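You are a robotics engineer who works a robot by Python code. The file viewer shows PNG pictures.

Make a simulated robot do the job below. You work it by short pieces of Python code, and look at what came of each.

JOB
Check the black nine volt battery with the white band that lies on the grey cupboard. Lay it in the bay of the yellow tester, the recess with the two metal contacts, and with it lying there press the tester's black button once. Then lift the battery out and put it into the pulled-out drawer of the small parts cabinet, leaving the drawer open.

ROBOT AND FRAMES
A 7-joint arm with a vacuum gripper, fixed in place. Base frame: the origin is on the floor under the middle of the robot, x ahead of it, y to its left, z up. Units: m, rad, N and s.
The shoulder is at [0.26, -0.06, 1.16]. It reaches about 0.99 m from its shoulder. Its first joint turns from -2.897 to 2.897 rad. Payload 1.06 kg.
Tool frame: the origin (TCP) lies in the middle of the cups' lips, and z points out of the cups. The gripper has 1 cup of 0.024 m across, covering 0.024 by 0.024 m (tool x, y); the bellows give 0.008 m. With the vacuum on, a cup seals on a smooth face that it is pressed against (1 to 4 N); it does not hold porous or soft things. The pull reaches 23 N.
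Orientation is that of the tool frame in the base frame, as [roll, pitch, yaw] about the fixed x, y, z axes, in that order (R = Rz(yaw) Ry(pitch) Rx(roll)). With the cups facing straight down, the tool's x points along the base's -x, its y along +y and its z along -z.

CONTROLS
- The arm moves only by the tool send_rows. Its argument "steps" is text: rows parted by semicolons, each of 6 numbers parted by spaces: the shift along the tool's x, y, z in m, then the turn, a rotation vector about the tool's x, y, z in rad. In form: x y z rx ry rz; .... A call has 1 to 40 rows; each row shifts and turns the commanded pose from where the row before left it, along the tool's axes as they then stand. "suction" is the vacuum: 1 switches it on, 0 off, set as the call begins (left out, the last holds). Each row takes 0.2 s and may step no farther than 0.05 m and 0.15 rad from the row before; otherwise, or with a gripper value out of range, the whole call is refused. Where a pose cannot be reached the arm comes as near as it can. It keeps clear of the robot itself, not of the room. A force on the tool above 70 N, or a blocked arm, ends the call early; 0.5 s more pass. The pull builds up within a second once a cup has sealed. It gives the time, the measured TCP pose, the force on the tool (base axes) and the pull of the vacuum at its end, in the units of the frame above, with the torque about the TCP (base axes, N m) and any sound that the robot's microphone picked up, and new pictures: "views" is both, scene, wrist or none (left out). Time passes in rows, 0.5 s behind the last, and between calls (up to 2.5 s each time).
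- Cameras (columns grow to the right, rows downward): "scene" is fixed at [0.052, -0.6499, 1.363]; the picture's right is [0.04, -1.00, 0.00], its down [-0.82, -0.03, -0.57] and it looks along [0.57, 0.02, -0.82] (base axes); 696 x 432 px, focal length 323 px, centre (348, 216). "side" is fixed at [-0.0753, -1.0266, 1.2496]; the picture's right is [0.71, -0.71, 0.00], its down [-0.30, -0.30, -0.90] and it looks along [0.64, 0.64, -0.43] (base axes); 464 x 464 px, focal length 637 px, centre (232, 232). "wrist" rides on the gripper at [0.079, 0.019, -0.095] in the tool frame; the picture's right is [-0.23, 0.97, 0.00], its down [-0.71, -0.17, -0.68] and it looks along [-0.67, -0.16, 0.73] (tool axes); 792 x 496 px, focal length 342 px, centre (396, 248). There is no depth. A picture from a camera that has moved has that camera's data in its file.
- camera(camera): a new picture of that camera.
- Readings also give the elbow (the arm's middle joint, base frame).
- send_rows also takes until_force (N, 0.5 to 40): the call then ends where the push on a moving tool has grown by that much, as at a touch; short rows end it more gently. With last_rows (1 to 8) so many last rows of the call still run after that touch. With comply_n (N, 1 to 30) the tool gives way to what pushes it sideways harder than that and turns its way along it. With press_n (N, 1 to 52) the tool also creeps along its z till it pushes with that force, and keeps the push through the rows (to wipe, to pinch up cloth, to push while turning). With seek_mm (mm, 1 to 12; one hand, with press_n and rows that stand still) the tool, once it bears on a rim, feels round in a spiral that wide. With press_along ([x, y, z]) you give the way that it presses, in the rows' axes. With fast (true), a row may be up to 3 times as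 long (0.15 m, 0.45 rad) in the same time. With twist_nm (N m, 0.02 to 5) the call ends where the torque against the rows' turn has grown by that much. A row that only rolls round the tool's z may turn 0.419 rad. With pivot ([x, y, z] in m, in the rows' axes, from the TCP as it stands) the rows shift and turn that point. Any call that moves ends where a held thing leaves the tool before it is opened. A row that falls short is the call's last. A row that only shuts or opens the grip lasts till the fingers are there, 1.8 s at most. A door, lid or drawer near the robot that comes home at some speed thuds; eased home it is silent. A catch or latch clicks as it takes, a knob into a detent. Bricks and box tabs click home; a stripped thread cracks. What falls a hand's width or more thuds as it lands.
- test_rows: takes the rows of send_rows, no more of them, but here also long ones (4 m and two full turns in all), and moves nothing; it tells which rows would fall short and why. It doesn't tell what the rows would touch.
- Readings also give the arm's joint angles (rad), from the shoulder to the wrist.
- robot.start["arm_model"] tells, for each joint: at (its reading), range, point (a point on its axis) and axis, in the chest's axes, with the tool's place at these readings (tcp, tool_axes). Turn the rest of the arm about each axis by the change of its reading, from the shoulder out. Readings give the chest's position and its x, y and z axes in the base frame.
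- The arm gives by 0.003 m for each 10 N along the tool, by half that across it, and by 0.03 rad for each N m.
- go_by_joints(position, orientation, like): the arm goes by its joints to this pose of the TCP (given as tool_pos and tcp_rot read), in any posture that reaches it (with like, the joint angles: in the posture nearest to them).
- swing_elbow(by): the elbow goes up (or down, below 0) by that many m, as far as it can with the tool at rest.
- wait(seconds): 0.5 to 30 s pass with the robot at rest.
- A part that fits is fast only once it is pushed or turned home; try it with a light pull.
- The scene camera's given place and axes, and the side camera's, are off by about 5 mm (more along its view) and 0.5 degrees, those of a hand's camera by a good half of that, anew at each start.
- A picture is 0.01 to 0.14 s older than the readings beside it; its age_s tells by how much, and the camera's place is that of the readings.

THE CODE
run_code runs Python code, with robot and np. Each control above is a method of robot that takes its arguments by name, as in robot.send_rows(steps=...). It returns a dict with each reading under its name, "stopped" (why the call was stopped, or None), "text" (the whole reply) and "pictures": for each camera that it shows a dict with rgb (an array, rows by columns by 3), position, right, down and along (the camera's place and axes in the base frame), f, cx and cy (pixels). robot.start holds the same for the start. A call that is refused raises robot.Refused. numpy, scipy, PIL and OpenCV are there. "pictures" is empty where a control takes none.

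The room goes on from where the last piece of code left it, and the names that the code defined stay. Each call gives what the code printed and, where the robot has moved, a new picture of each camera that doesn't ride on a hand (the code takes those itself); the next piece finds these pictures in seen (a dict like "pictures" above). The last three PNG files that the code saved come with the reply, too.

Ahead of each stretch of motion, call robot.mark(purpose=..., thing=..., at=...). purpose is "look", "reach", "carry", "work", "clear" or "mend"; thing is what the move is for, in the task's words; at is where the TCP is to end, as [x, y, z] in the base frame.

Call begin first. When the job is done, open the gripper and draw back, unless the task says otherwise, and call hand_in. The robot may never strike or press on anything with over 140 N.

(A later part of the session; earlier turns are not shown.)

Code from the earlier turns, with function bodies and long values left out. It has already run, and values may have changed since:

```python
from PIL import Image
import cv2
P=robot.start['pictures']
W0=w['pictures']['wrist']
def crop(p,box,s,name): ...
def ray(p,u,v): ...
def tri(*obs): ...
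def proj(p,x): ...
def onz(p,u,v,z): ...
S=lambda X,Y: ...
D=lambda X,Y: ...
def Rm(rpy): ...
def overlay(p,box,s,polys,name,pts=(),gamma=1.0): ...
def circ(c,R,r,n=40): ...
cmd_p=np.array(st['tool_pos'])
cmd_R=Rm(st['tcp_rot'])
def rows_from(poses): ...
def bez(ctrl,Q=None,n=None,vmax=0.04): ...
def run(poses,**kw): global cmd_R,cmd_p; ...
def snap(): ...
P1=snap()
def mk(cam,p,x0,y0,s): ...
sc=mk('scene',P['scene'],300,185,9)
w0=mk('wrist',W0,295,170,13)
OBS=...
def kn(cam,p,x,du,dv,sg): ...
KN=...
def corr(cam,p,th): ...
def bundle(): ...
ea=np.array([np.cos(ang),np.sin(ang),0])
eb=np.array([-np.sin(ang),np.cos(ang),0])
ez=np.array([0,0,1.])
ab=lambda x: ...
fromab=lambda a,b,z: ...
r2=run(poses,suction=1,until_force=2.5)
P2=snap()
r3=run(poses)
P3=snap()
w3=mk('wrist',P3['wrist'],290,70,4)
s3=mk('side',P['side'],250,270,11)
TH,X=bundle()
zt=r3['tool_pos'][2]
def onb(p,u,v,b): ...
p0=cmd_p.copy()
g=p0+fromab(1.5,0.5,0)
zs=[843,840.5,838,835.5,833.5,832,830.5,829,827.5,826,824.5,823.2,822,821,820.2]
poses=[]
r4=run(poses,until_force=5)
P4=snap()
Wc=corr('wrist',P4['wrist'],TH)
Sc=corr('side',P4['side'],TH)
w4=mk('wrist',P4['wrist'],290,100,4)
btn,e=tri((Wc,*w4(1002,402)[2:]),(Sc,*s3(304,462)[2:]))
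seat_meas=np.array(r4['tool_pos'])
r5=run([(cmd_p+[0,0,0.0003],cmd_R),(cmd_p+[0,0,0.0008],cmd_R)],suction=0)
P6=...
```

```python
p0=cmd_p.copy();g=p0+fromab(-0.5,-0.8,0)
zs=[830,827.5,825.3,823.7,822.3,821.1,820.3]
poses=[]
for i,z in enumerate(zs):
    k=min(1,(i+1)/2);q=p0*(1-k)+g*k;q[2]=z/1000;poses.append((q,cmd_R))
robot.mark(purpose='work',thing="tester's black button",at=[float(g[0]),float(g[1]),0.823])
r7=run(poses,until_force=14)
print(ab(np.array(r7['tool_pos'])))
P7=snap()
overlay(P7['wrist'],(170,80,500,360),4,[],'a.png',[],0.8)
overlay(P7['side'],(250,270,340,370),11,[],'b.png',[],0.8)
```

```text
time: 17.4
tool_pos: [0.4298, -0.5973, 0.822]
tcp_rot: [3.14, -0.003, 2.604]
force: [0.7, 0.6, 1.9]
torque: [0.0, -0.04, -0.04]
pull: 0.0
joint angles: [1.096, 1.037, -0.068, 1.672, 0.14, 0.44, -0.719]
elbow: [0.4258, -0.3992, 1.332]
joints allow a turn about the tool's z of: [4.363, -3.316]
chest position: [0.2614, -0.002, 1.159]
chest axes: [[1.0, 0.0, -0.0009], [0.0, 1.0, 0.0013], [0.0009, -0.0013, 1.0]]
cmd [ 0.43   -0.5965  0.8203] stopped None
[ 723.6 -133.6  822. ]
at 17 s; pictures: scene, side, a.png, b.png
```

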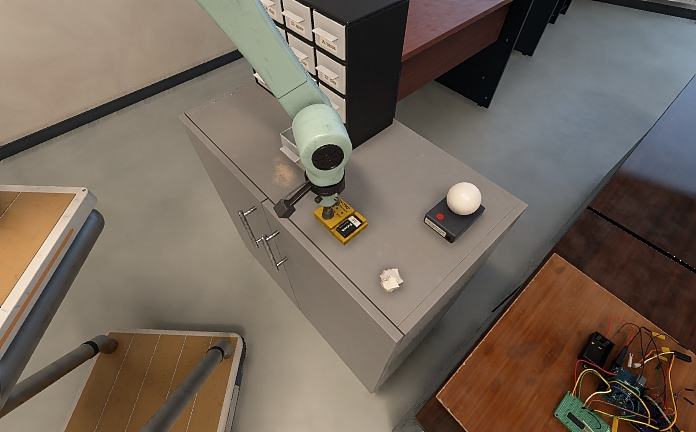

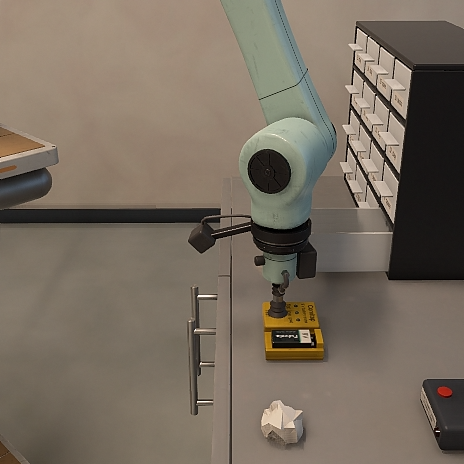

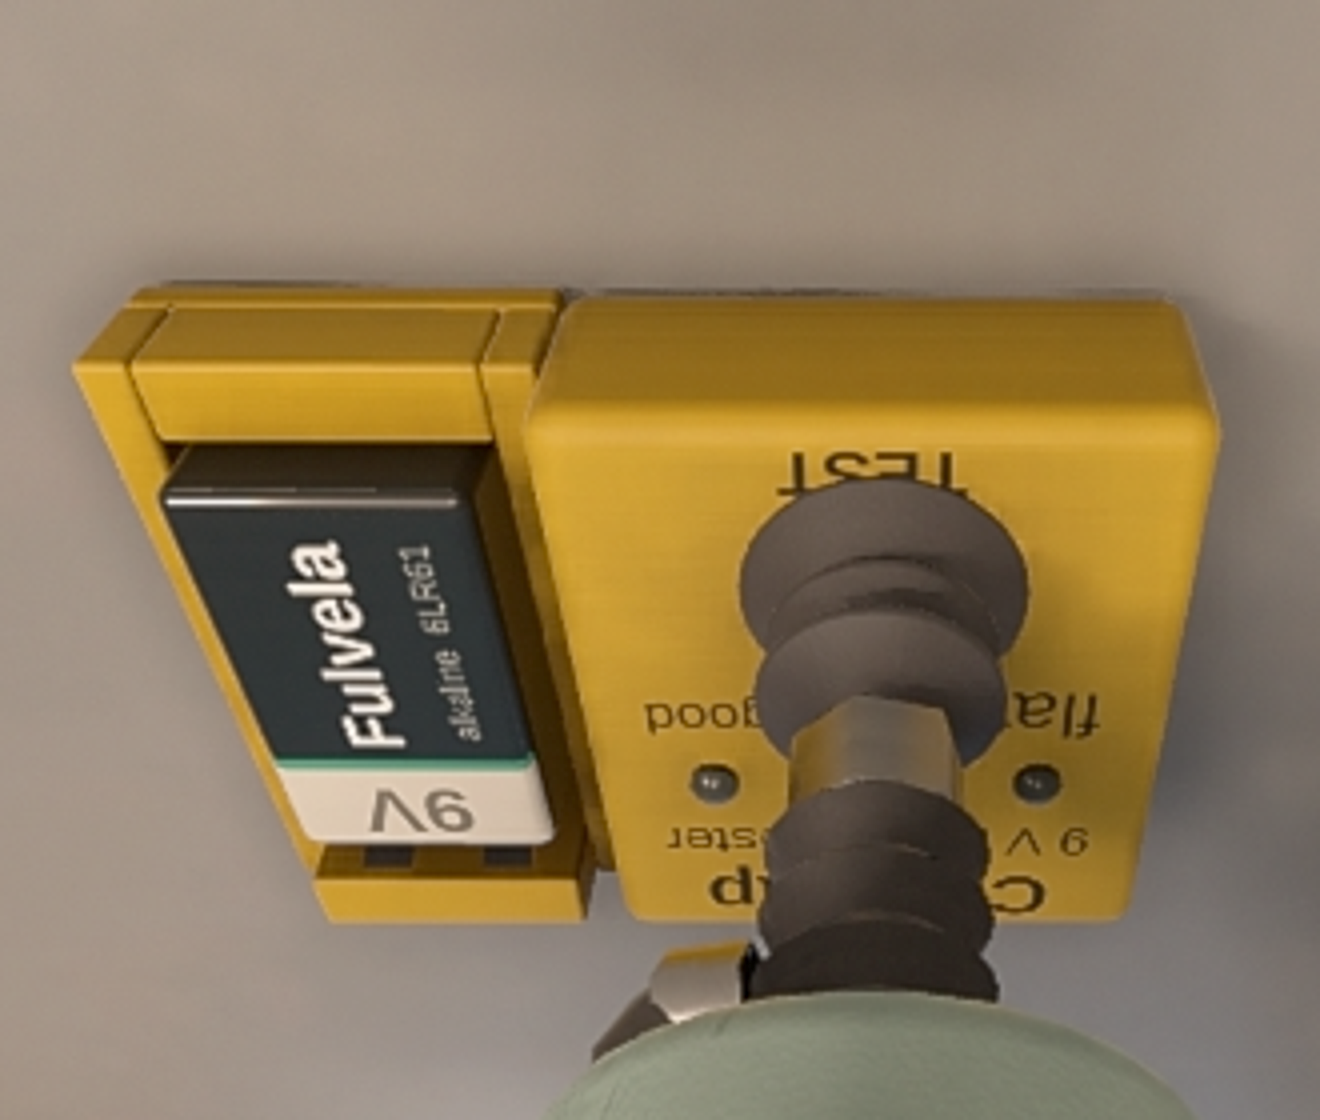

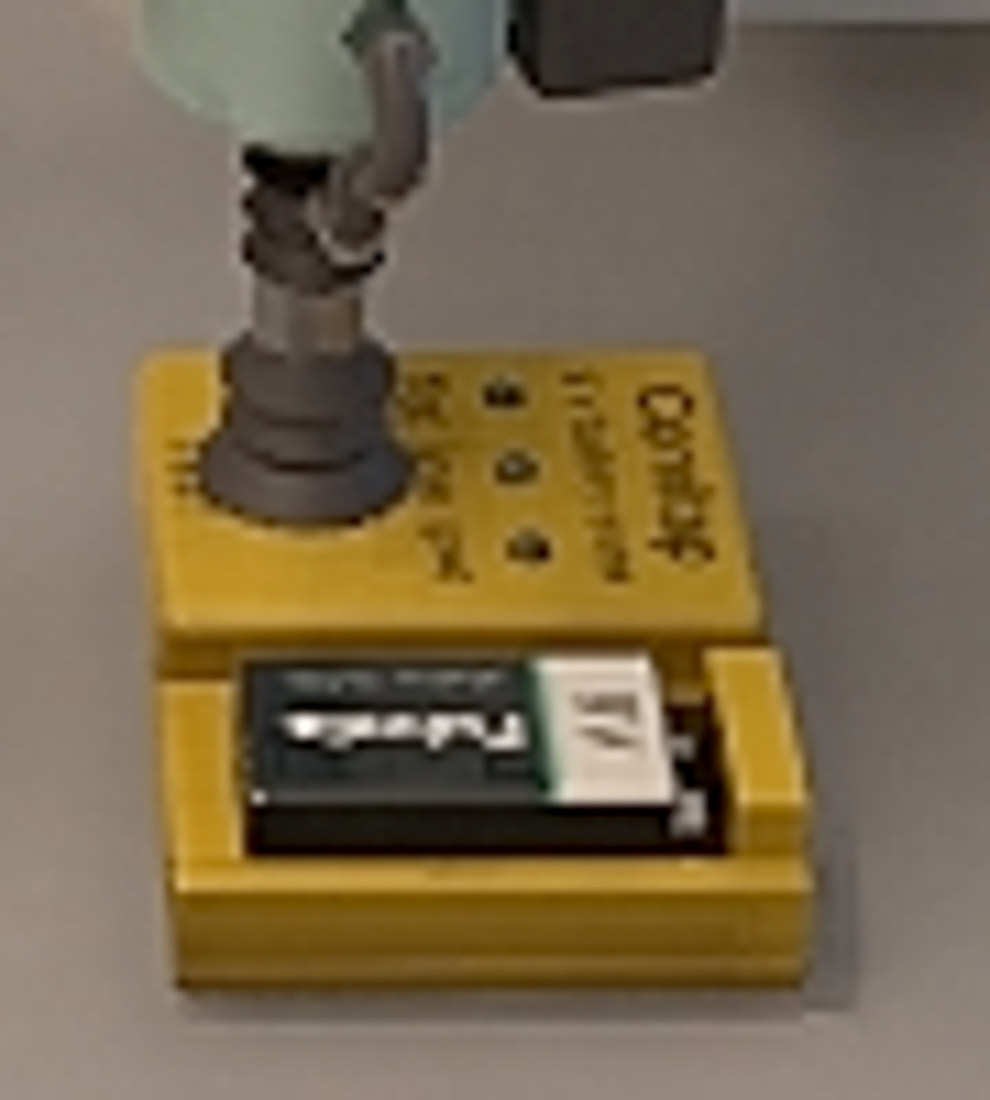

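```python
p0=cmd_p.copy()
poses=[(p0-[0,0,d/1000],cmd_R) for d in (1.3,2.8,4.1,5.0)]
robot.mark(purpose='work',thing="tester's black button",at=[float(g[0]),float(g[1]),0.818])
r8=run(poses,until_force=10)
print(ab(np.array(r8['tool_pos'])))
P8=snap()
overlay(P8['wrist'],(170,80,500,360),4,[],'a.png',[],0.8)
overlay(P8['side'],(250,270,340,370),11,[],'b.png',[],0.8)
```

```text
time: 18.6
tool_pos: [0.4287, -0.5967, 0.817]
tcp_rot: [3.14, -0.003, 2.604]
force: [0.6, 0.8, 3.8]
torque: [-0.02, 0.01, 0.02]
pull: 0.1
joint angles: [1.096, 1.045, -0.068, 1.67, 0.14, 0.435, -0.719]
elbow: [0.4319, -0.396, 1.3327]
joints allow a turn about the tool's z of: [4.363, -3.316]
chest position: [0.2614, -0.0019, 1.159]
chest axes: [[1.0, 0.0, -0.0009], [0.0, 1.0, 0.0012], [0.0009, -0.0012, 1.0]]
cmd [ 0.43   -0.5965  0.8153] stopped None
[ 722.4 -134.   817. ]
at 19 s; pictures: scene, side, a.png, b.png
```

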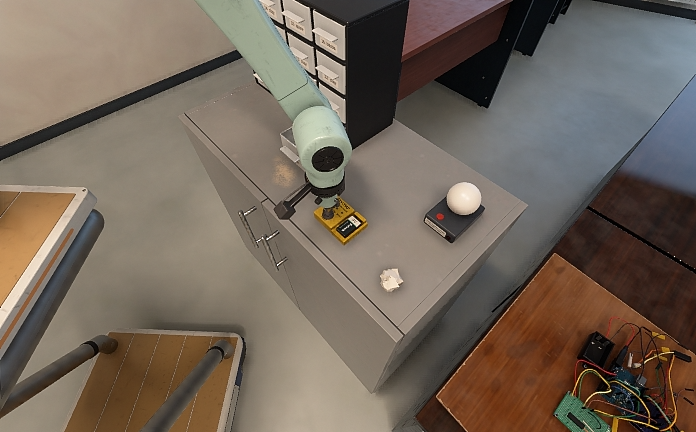

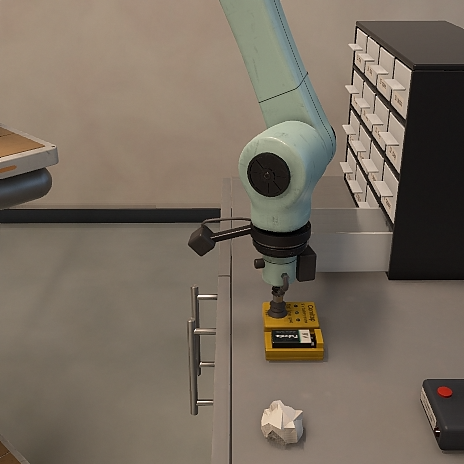

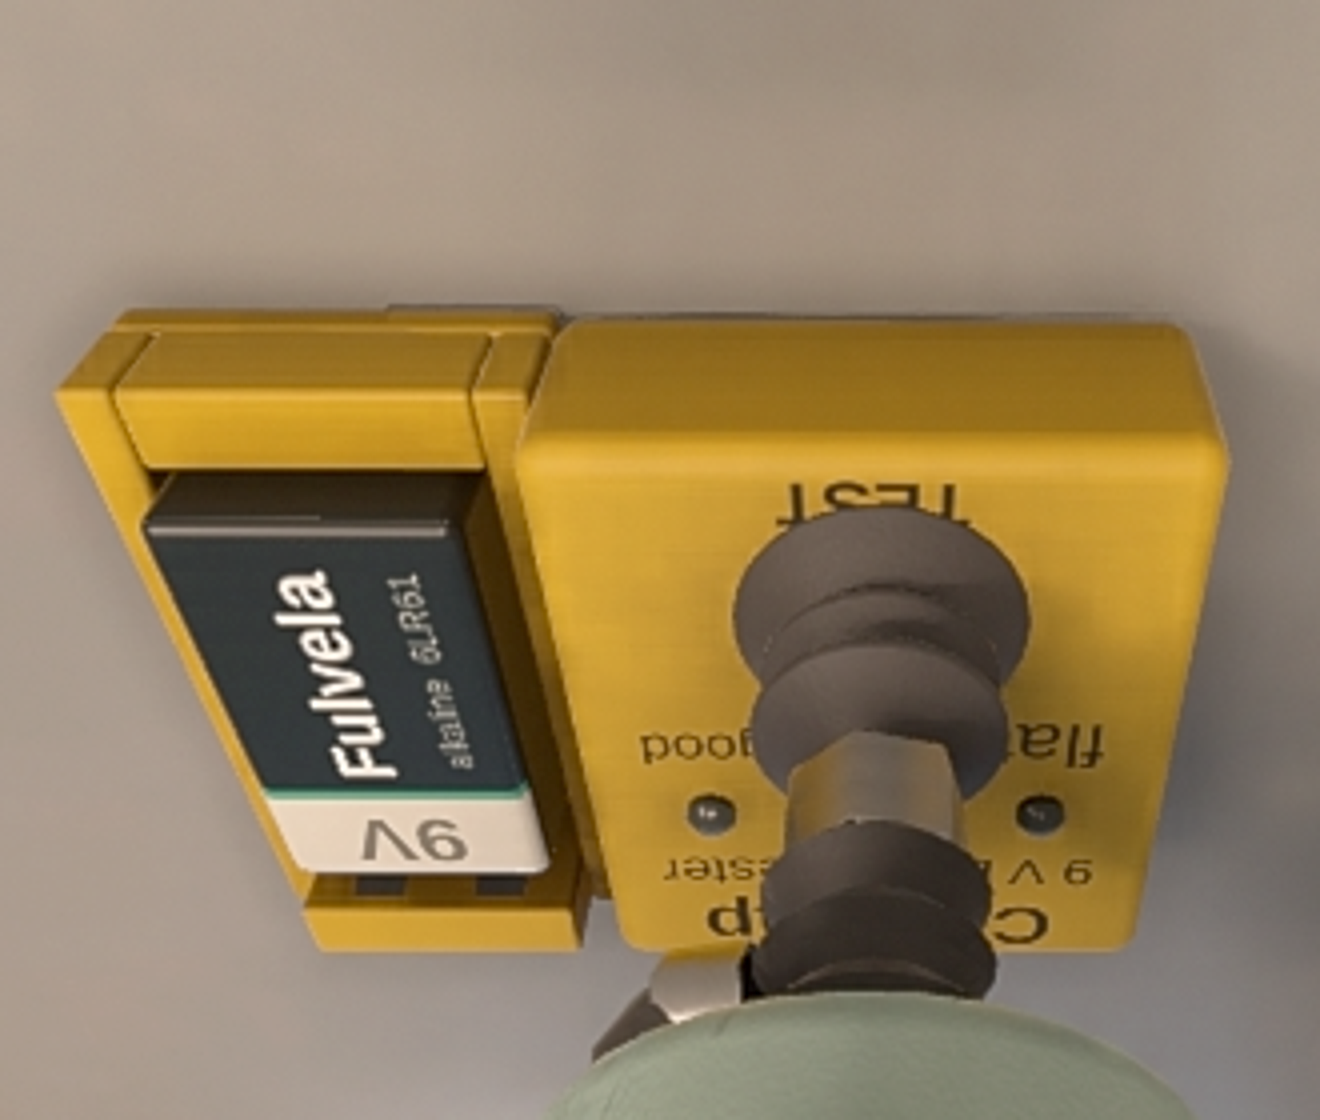

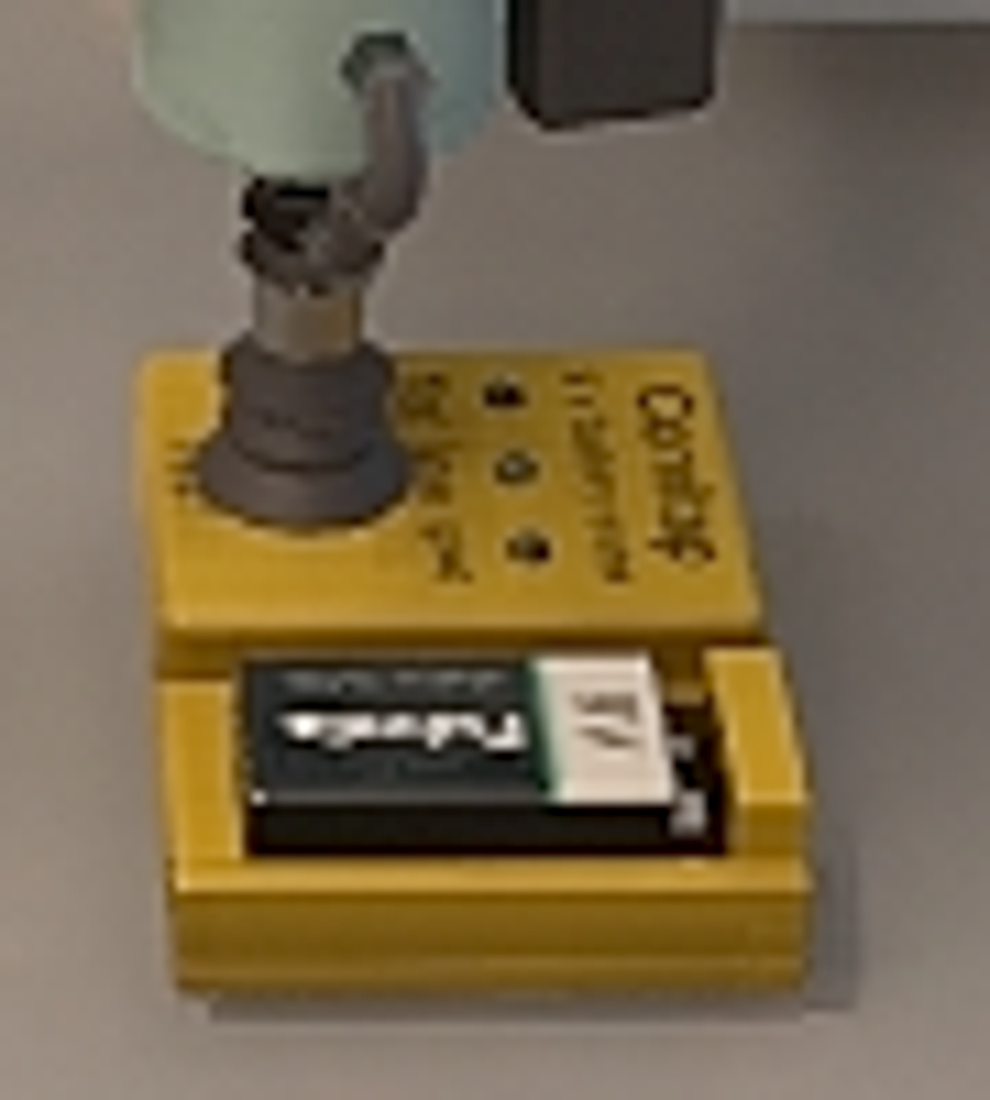

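```python
p0=cmd_p.copy()
poses=[(p0-[0,0,d/1000],cmd_R) for d in (1.3,2.6,3.6,4.3)]
robot.mark(purpose='work',thing="tester's black button",at=[float(g[0]),float(g[1]),0.814])
r9=run(poses,until_force=12)
print(ab(np.array(r9['tool_pos'])))
P9=snap()
overlay(P9['wrist'],(170,80,500,360),4,[],'a.png',[],0.8)
overlay(P9['side'],(250,270,340,370),11,[],'b.png',[],0.8)
```

```text
time: 19.7
tool_pos: [0.4282, -0.5976, 0.8145]
tcp_rot: [-3.14, -0.001, 2.604]
force: [-2.4, 2.7, 8.7]
torque: [-0.07, -0.01, -0.01]
pull: 0.1
joint angles: [1.096, 1.051, -0.066, 1.667, 0.14, 0.429, -0.719]
elbow: [0.4345, -0.397, 1.3302]
joints allow a turn about the tool's z of: [4.363, -3.316]
chest position: [0.2612, -0.0017, 1.1591]
chest axes: [[1.0, 0.0, -0.0008], [0.0, 1.0, 0.001], [0.0008, -0.001, 1.0]]
cmd [ 0.43   -0.5965  0.811 ] stopped None
[ 722.7 -134.9  814.5]
at 20 s; pictures: scene, side, a.png, b.png
```

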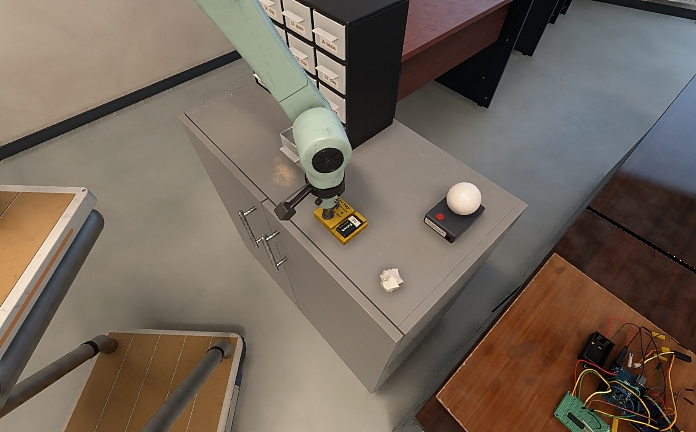

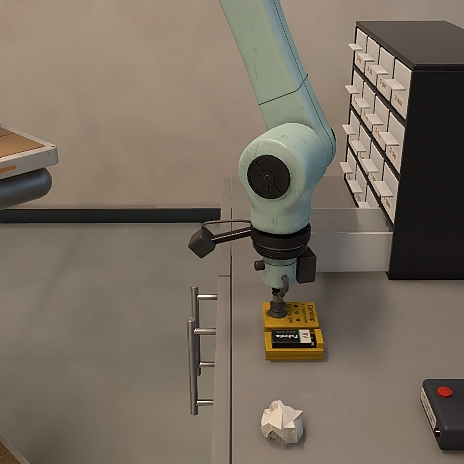

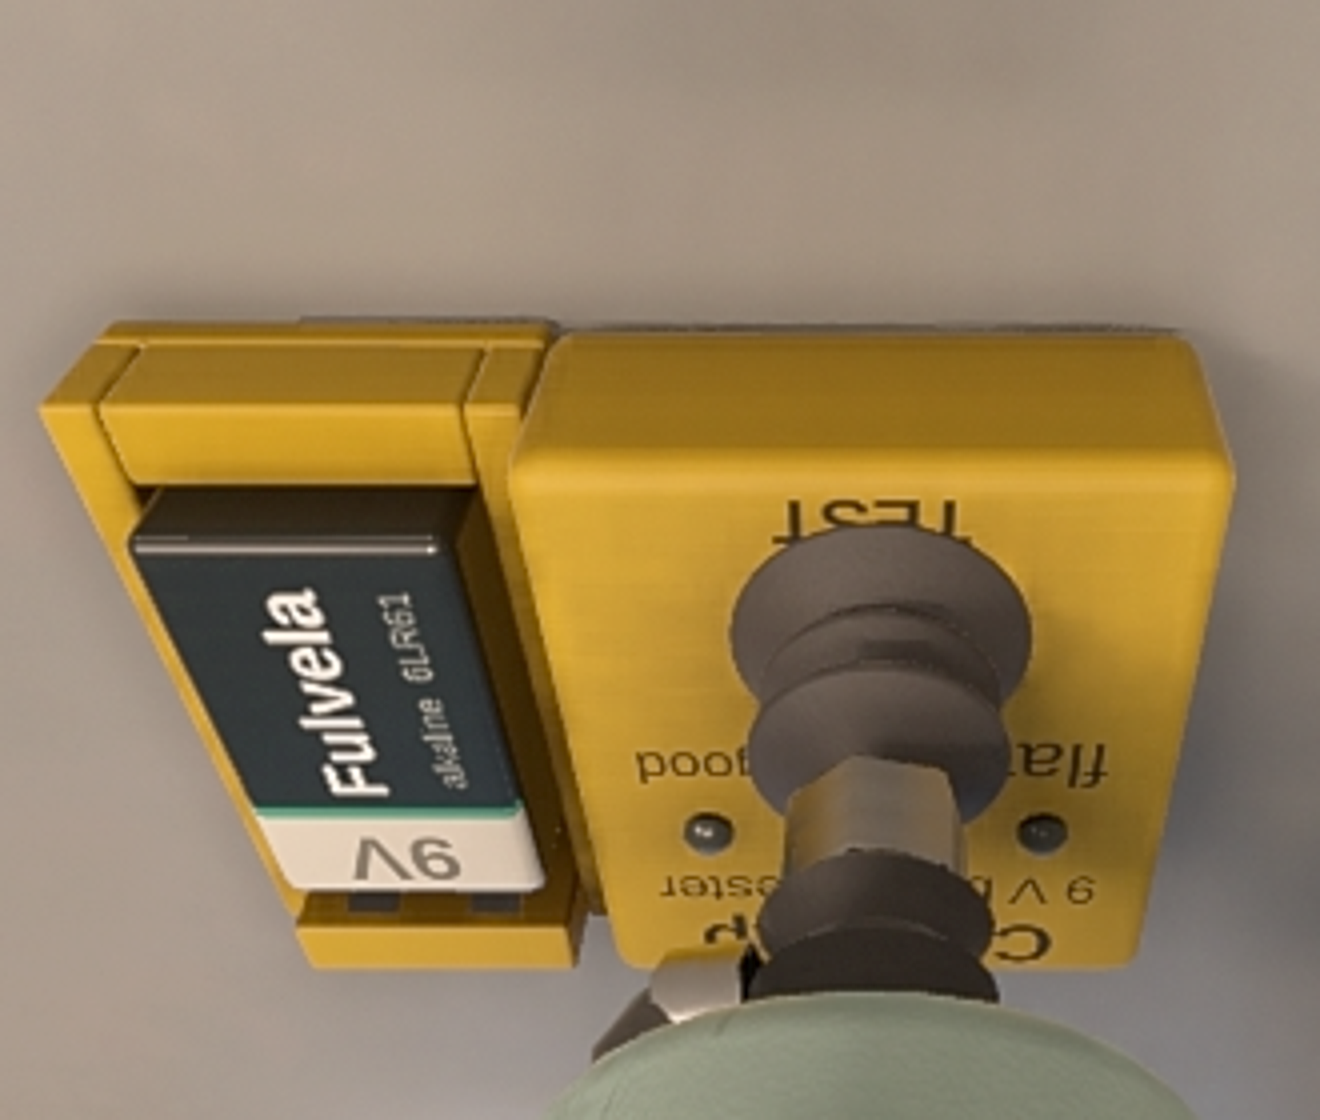

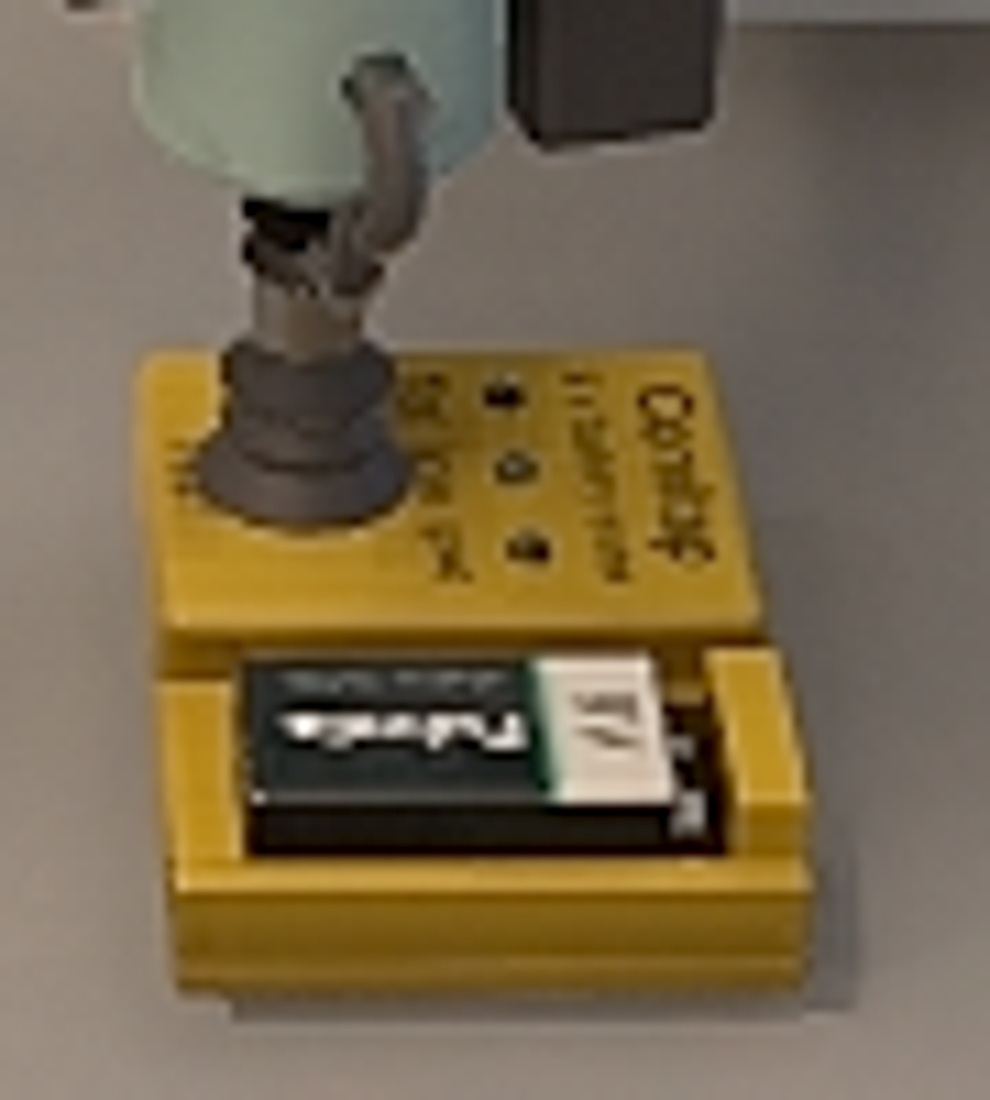

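```python
ims=[]
for PP in (P4,P6,P7,P8,P9):
    im=Image.fromarray(PP['side']['rgb']).crop((262,296,302,324)).resize((560,392),Image.BICUBIC);ims.append(np.array(im))
im=Image.fromarray(P['side']['rgb']).crop((262,296,302,324)).resize((560,392),Image.BICUBIC);ims.append(np.array(im))
Image.fromarray(np.vstack([np.hstack(ims[:2]),np.hstack(ims[2:4]),np.hstack(ims[4:])])).save('a.png')
overlay(P4['wrist'],(505,165,575,230),14,[],'b.png',[],0.6)
for nm,PP in zip('4 6 7 8 9'.split(),(P4,P6,P7,P8,P9)):
    a=PP['side']['rgb'].astype(float)
    print(nm,np.round(a[305:322,276:280,0].mean(1)).astype(int))
for nm,PP in zip('4 7 8 9'.split(),(P4,P7,P8,P9)):
    a=PP['side']['rgb'].astype(float)
    print(nm,np.round(a[312,265:291,0]).astype(int))
```

```text
4 [174 175 175 193  44  32  31  28  42  14  26 204 180 182 181 183 181]
6 [ 32  77  70  70  71  76   4   1   4   8  30 155 148 149 156 160 168]
7 [ 51  52  52  34  48  52  54  20  61  64  61  62  59 122 167 164 169]
8 [ 44  46  46  45  44  52  53  31  53  62  59  61  58  99 166 157 165]
9 [ 42  43  42  48  44  52  53  32  49  60  58  59  57  99 165 157 164]
4 [137 121 103 109 180 186 186 182  29  36  31  28  28  29  29  31  25 111
 171 165 177  87  32  37  42  45]
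7 [133 103  68  58  58  58  60  67  64  43  25  20  19  22  21  24  30  38
  41  38  35  36  38 101  93  72]
8 [124  96  64  59  59  59  61  65  51  36  34  29  30  34  31  29  27  35
  39  37  36  36  54  75  86  62]
9 [125  96  63  60  58  59  60  63  50  34  35  31  32  34  29  34  27  29
  42  38  36  38  44  88  95  66]
at 20 s; pictures: a.png, b.png
```

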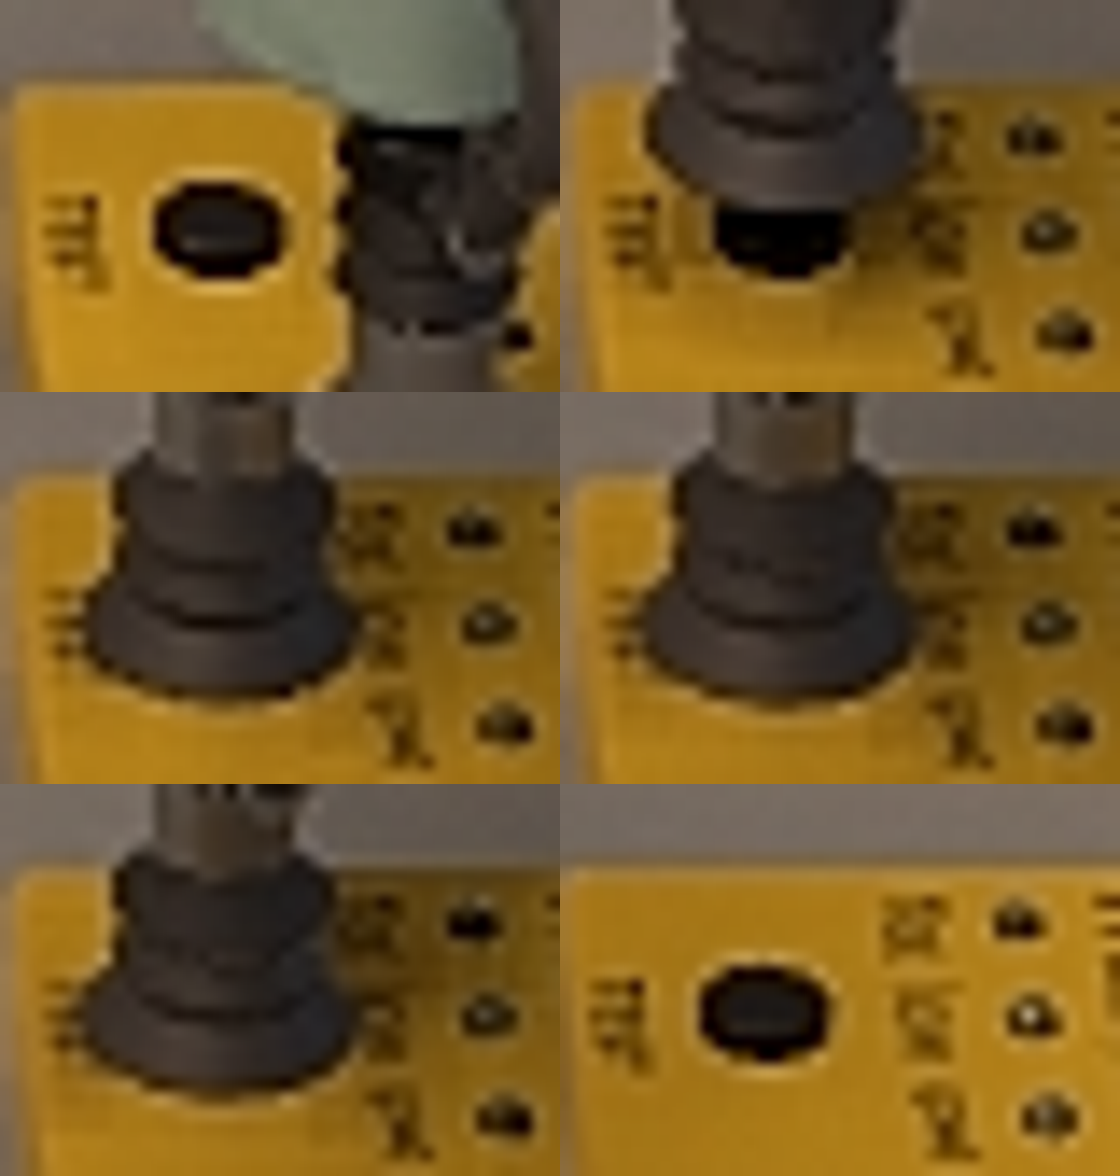

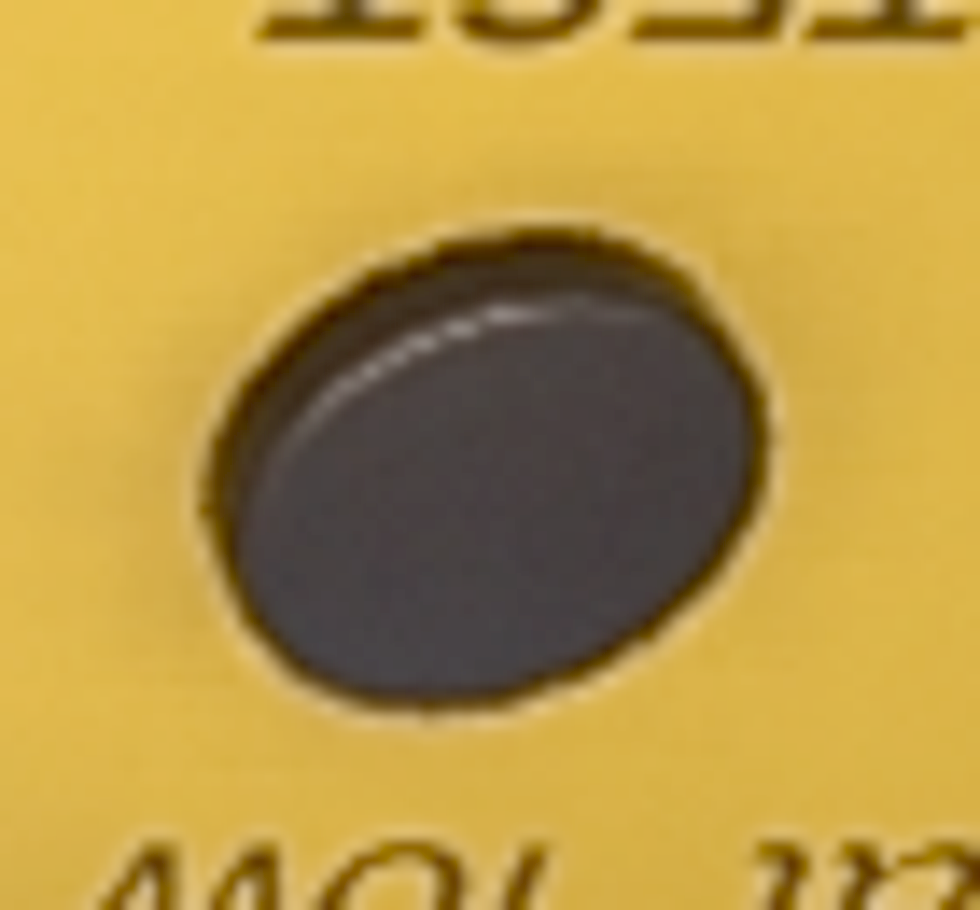

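```python
p0=cmd_p.copy()
poses=[(np.array([p0[0],p0[1],z/1000]),cmd_R) for z in (813,817,821,823.3,824,824,824,824,824,824)]
robot.mark(purpose='clear',thing="tester's black button",at=[float(g[0]),float(g[1]),0.824])
r10=run(poses)
print(ab(np.array(r10['tool_pos'])))
P10=snap()
overlay(P10['wrist'],(170,80,500,360),4,[],'a.png',[],0.8)
overlay(P10['side'],(250,270,340,370),11,[],'b.png',[],0.8)
def lipedge(PP):
    a=PP['wrist']['rgb'].astype(float);s=(a[...,0]-a[...,2])/(a[...,0]+a[...,2]+1)
    out=[]
    for u in (368,372,410,414):
        c=s[185:235,u-1:u+2].mean(1);i=np.where(c>0.45)[0].max()
        out.append(round(185+i+(c[i]-0.45)/(c[i]-c[i+1]),2))
    return out
for nm,PP in zip('6 7 8 9 10'.split(),(P6,P7,P8,P9,P10)):
    a=PP['side']['rgb'].astype(float)
    print(nm,lipedge(PP),np.round(a[308:322,276:280,0].mean(1)).astype(int))
```

```text
time: 21.8
tool_pos: [0.4304, -0.5973, 0.8247]
tcp_rot: [3.141, -0.003, 2.604]
force: [0.4, 0.5, -0.4]
mean force: [0.17, 0.19, 0.08]
torque: [-0.04, 0.05, -0.02]
pull: 0.1
joint angles: [1.094, 1.03, -0.068, 1.676, 0.138, 0.443, -0.719]
elbow: [0.4267, -0.3946, 1.3406]
joints allow a turn about the tool's z of: [4.363, -3.316]
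chest position: [0.2614, -0.0021, 1.159]
chest axes: [[1.0, 0.0, -0.001], [0.0, 1.0, 0.0014], [0.001, -0.0014, 1.0]]
cmd [ 0.43   -0.5965  0.824 ] stopped None
[ 724.1 -133.2  824.7]
6 [np.float64(200.19), np.float64(198.21), np.float64(199.64), np.float64(202.09)] [ 70  71  76   4   1   4   8  30 155 148 149 156 160 168]
7 [np.float64(203.66), np.float64(202.56), np.float64(204.08), np.float64(207.28)] [ 34  48  52  54  20  61  64  61  62  59 122 167 164 169]
8 [np.float64(210.57), np.float64(209.26), np.float64(211.21), np.float64(214.22)] [ 45  44  52  53  31  53  62  59  61  58  99 166 157 165]
9 [np.float64(214.55), np.float64(214.06), np.float64(215.65), np.float64(218.43)] [ 48  44  52  53  32  49  60  58  59  57  99 165 157 164]
10 [np.float64(201.39), np.float64(198.48), np.float64(201.04), np.float64(203.53)] [ 46  50  52  20  59  66  63  64  64  96 167 166 165 169]
at 22 s; pictures: scene, side, a.png, b.png
```

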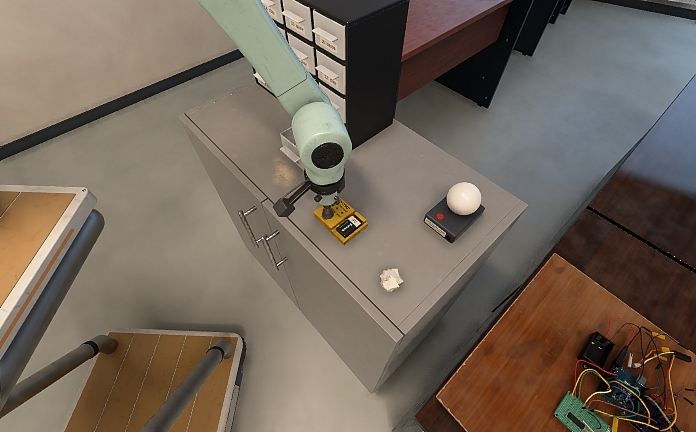

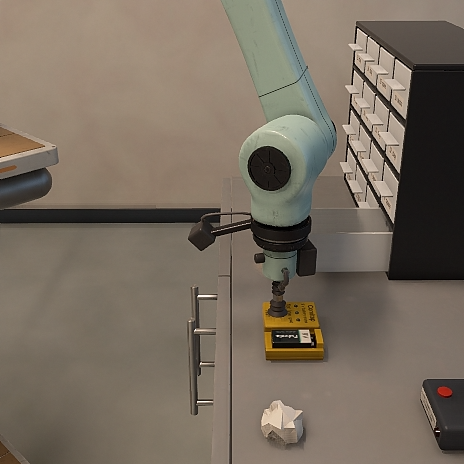

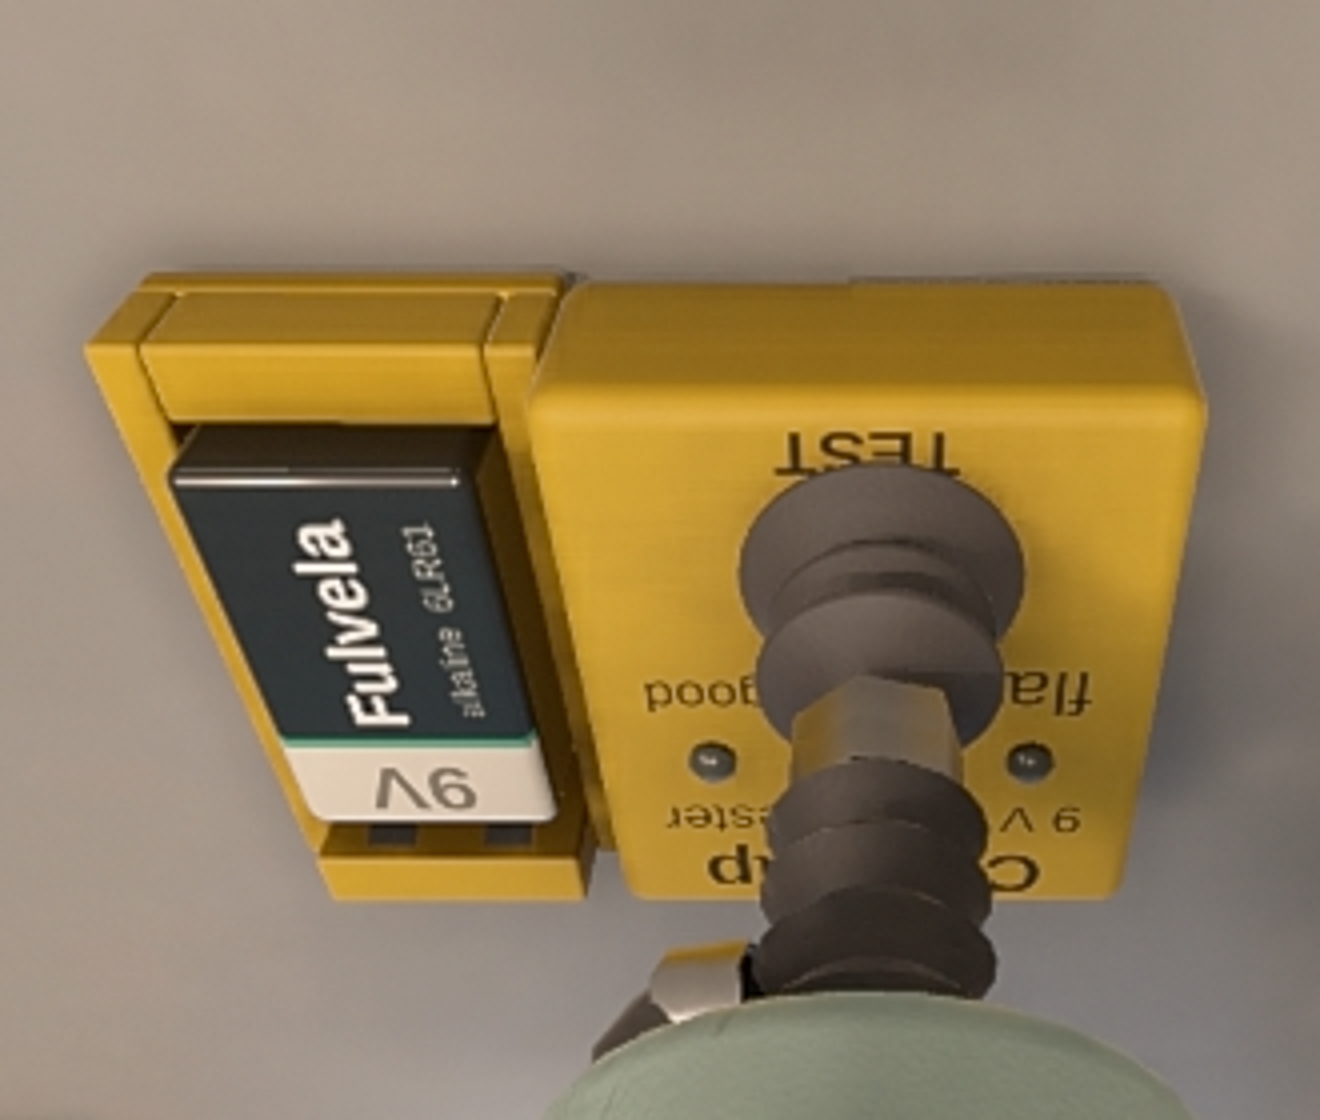

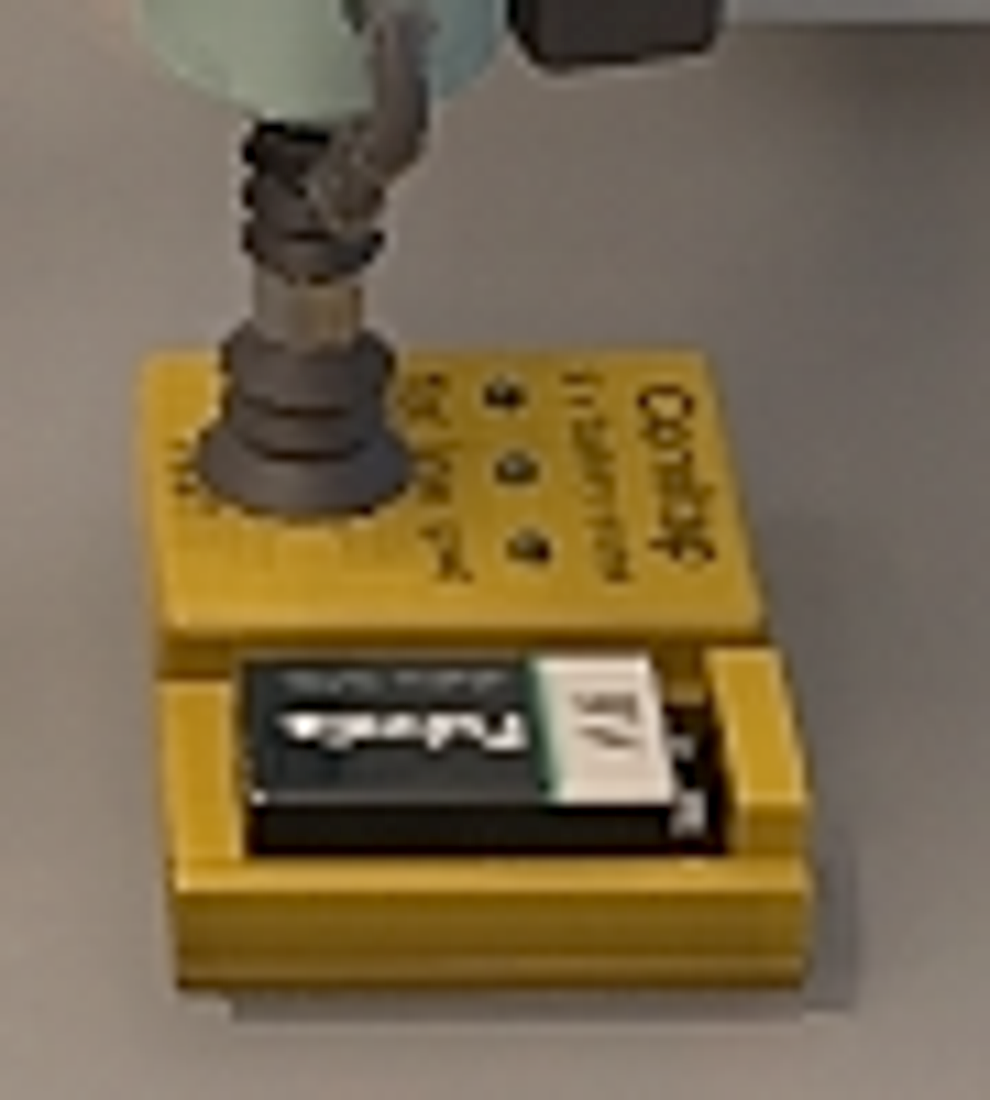

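```python
PS={'2':P2,'3':P3,'4':P4,'6':P6,'7':P7,'8':P8,'9':P9,'10':P10,'1':P1}
WC={k:corr('wrist',v['wrist'],TH) for k,v in PS.items()}
def rect(p,a0,a1,b0,b1,z,s=6):
    A,B=np.meshgrid(np.arange(a0,a1,1/s),np.arange(b0,b1,1/s),indexing='ij')
    Xw=(A[...,None]*ea+B[...,None]*eb+z*ez)/1000
    uv=(proj(p,Xw)-0.5).astype(np.float32)
    return cv2.remap(p['rgb'],uv[...,0],uv[...,1],cv2.INTER_CUBIC)
ims=[rect(WC[k],695,775,-205,-100,823,5) for k in ('3','4','6','7','9','10')]
Image.fromarray(np.vstack([np.hstack(ims[:3]),np.hstack(ims[3:])])).save('a.png')
ims=[np.array(Image.fromarray(PS[k]['wrist']['rgb']).crop((350,190,432,335)).resize((82*5,145*5),Image.BICUBIC)) for k in ('1','6','10','7')]
Image.fromarray((255*(np.hstack(ims)/255.)**0.7).astype(np.uint8)).save('b.png')
from scipy.ndimage import gaussian_filter, shift as ndshift
def hp(a):
    g=np.log(a.astype(float).mean(2)+10);return gaussian_filter(g,0.7)-gaussian_filter(g,2.5)
def vshift(A,B,box):
    x0,y0,x1,y1=box;a=A[y0:y1,x0:x1];best=[]
    ds=np.arange(-2,22,0.05)
    for d in ds:
        M=np.float32([[1,0,x0],[0,1,y0+d]]);b=cv2.warpAffine(B.astype(np.float32),M,(x1-x0,y1-y0),flags=cv2.INTER_CUBIC|cv2.WARP_INVERSE_MAP)
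        best.append(np.corrcoef(a.ravel(),b.ravel())[0,1])
    i=np.argmax(best);return round(ds[i],2),round(best[i],2)
H={k:hp(v['wrist']['rgb']) for k,v in PS.items()};H['0']=hp(W0['rgb'])
for k in ('0','1','2','3','4','10','7','8','9'):
    print(k,[tuple(map(float,vshift(H['6'],H[k],bx))) for bx in ((372,208,410,240),(376,243,404,275),(370,265,410,300))])
```

```text
0 [(0.05, 0.9), (-0.05, 0.87), (0.0, 0.8)]
1 [(0.1, 0.96), (0.1, 0.96), (-0.05, 0.9)]
2 [(-0.95, 0.96), (-1.0, 0.9), (-1.3, 0.84)]
3 [(-0.95, 0.96), (-1.1, 0.9), (-1.3, 0.82)]
4 [(-0.6, 0.96), (-0.7, 0.92), (-0.75, 0.7)]
10 [(0.0, 0.99), (0.0, 0.99), (-0.05, 0.95)]
7 [(4.2, 0.95), (5.1, 0.87), (5.65, 0.84)]
8 [(11.9, 0.85), (14.15, 0.64), (15.95, 0.69)]
9 [(17.15, 0.76), (20.1, 0.49), (21.95, 0.4)]
at 22 s; pictures: a.png, b.png
```

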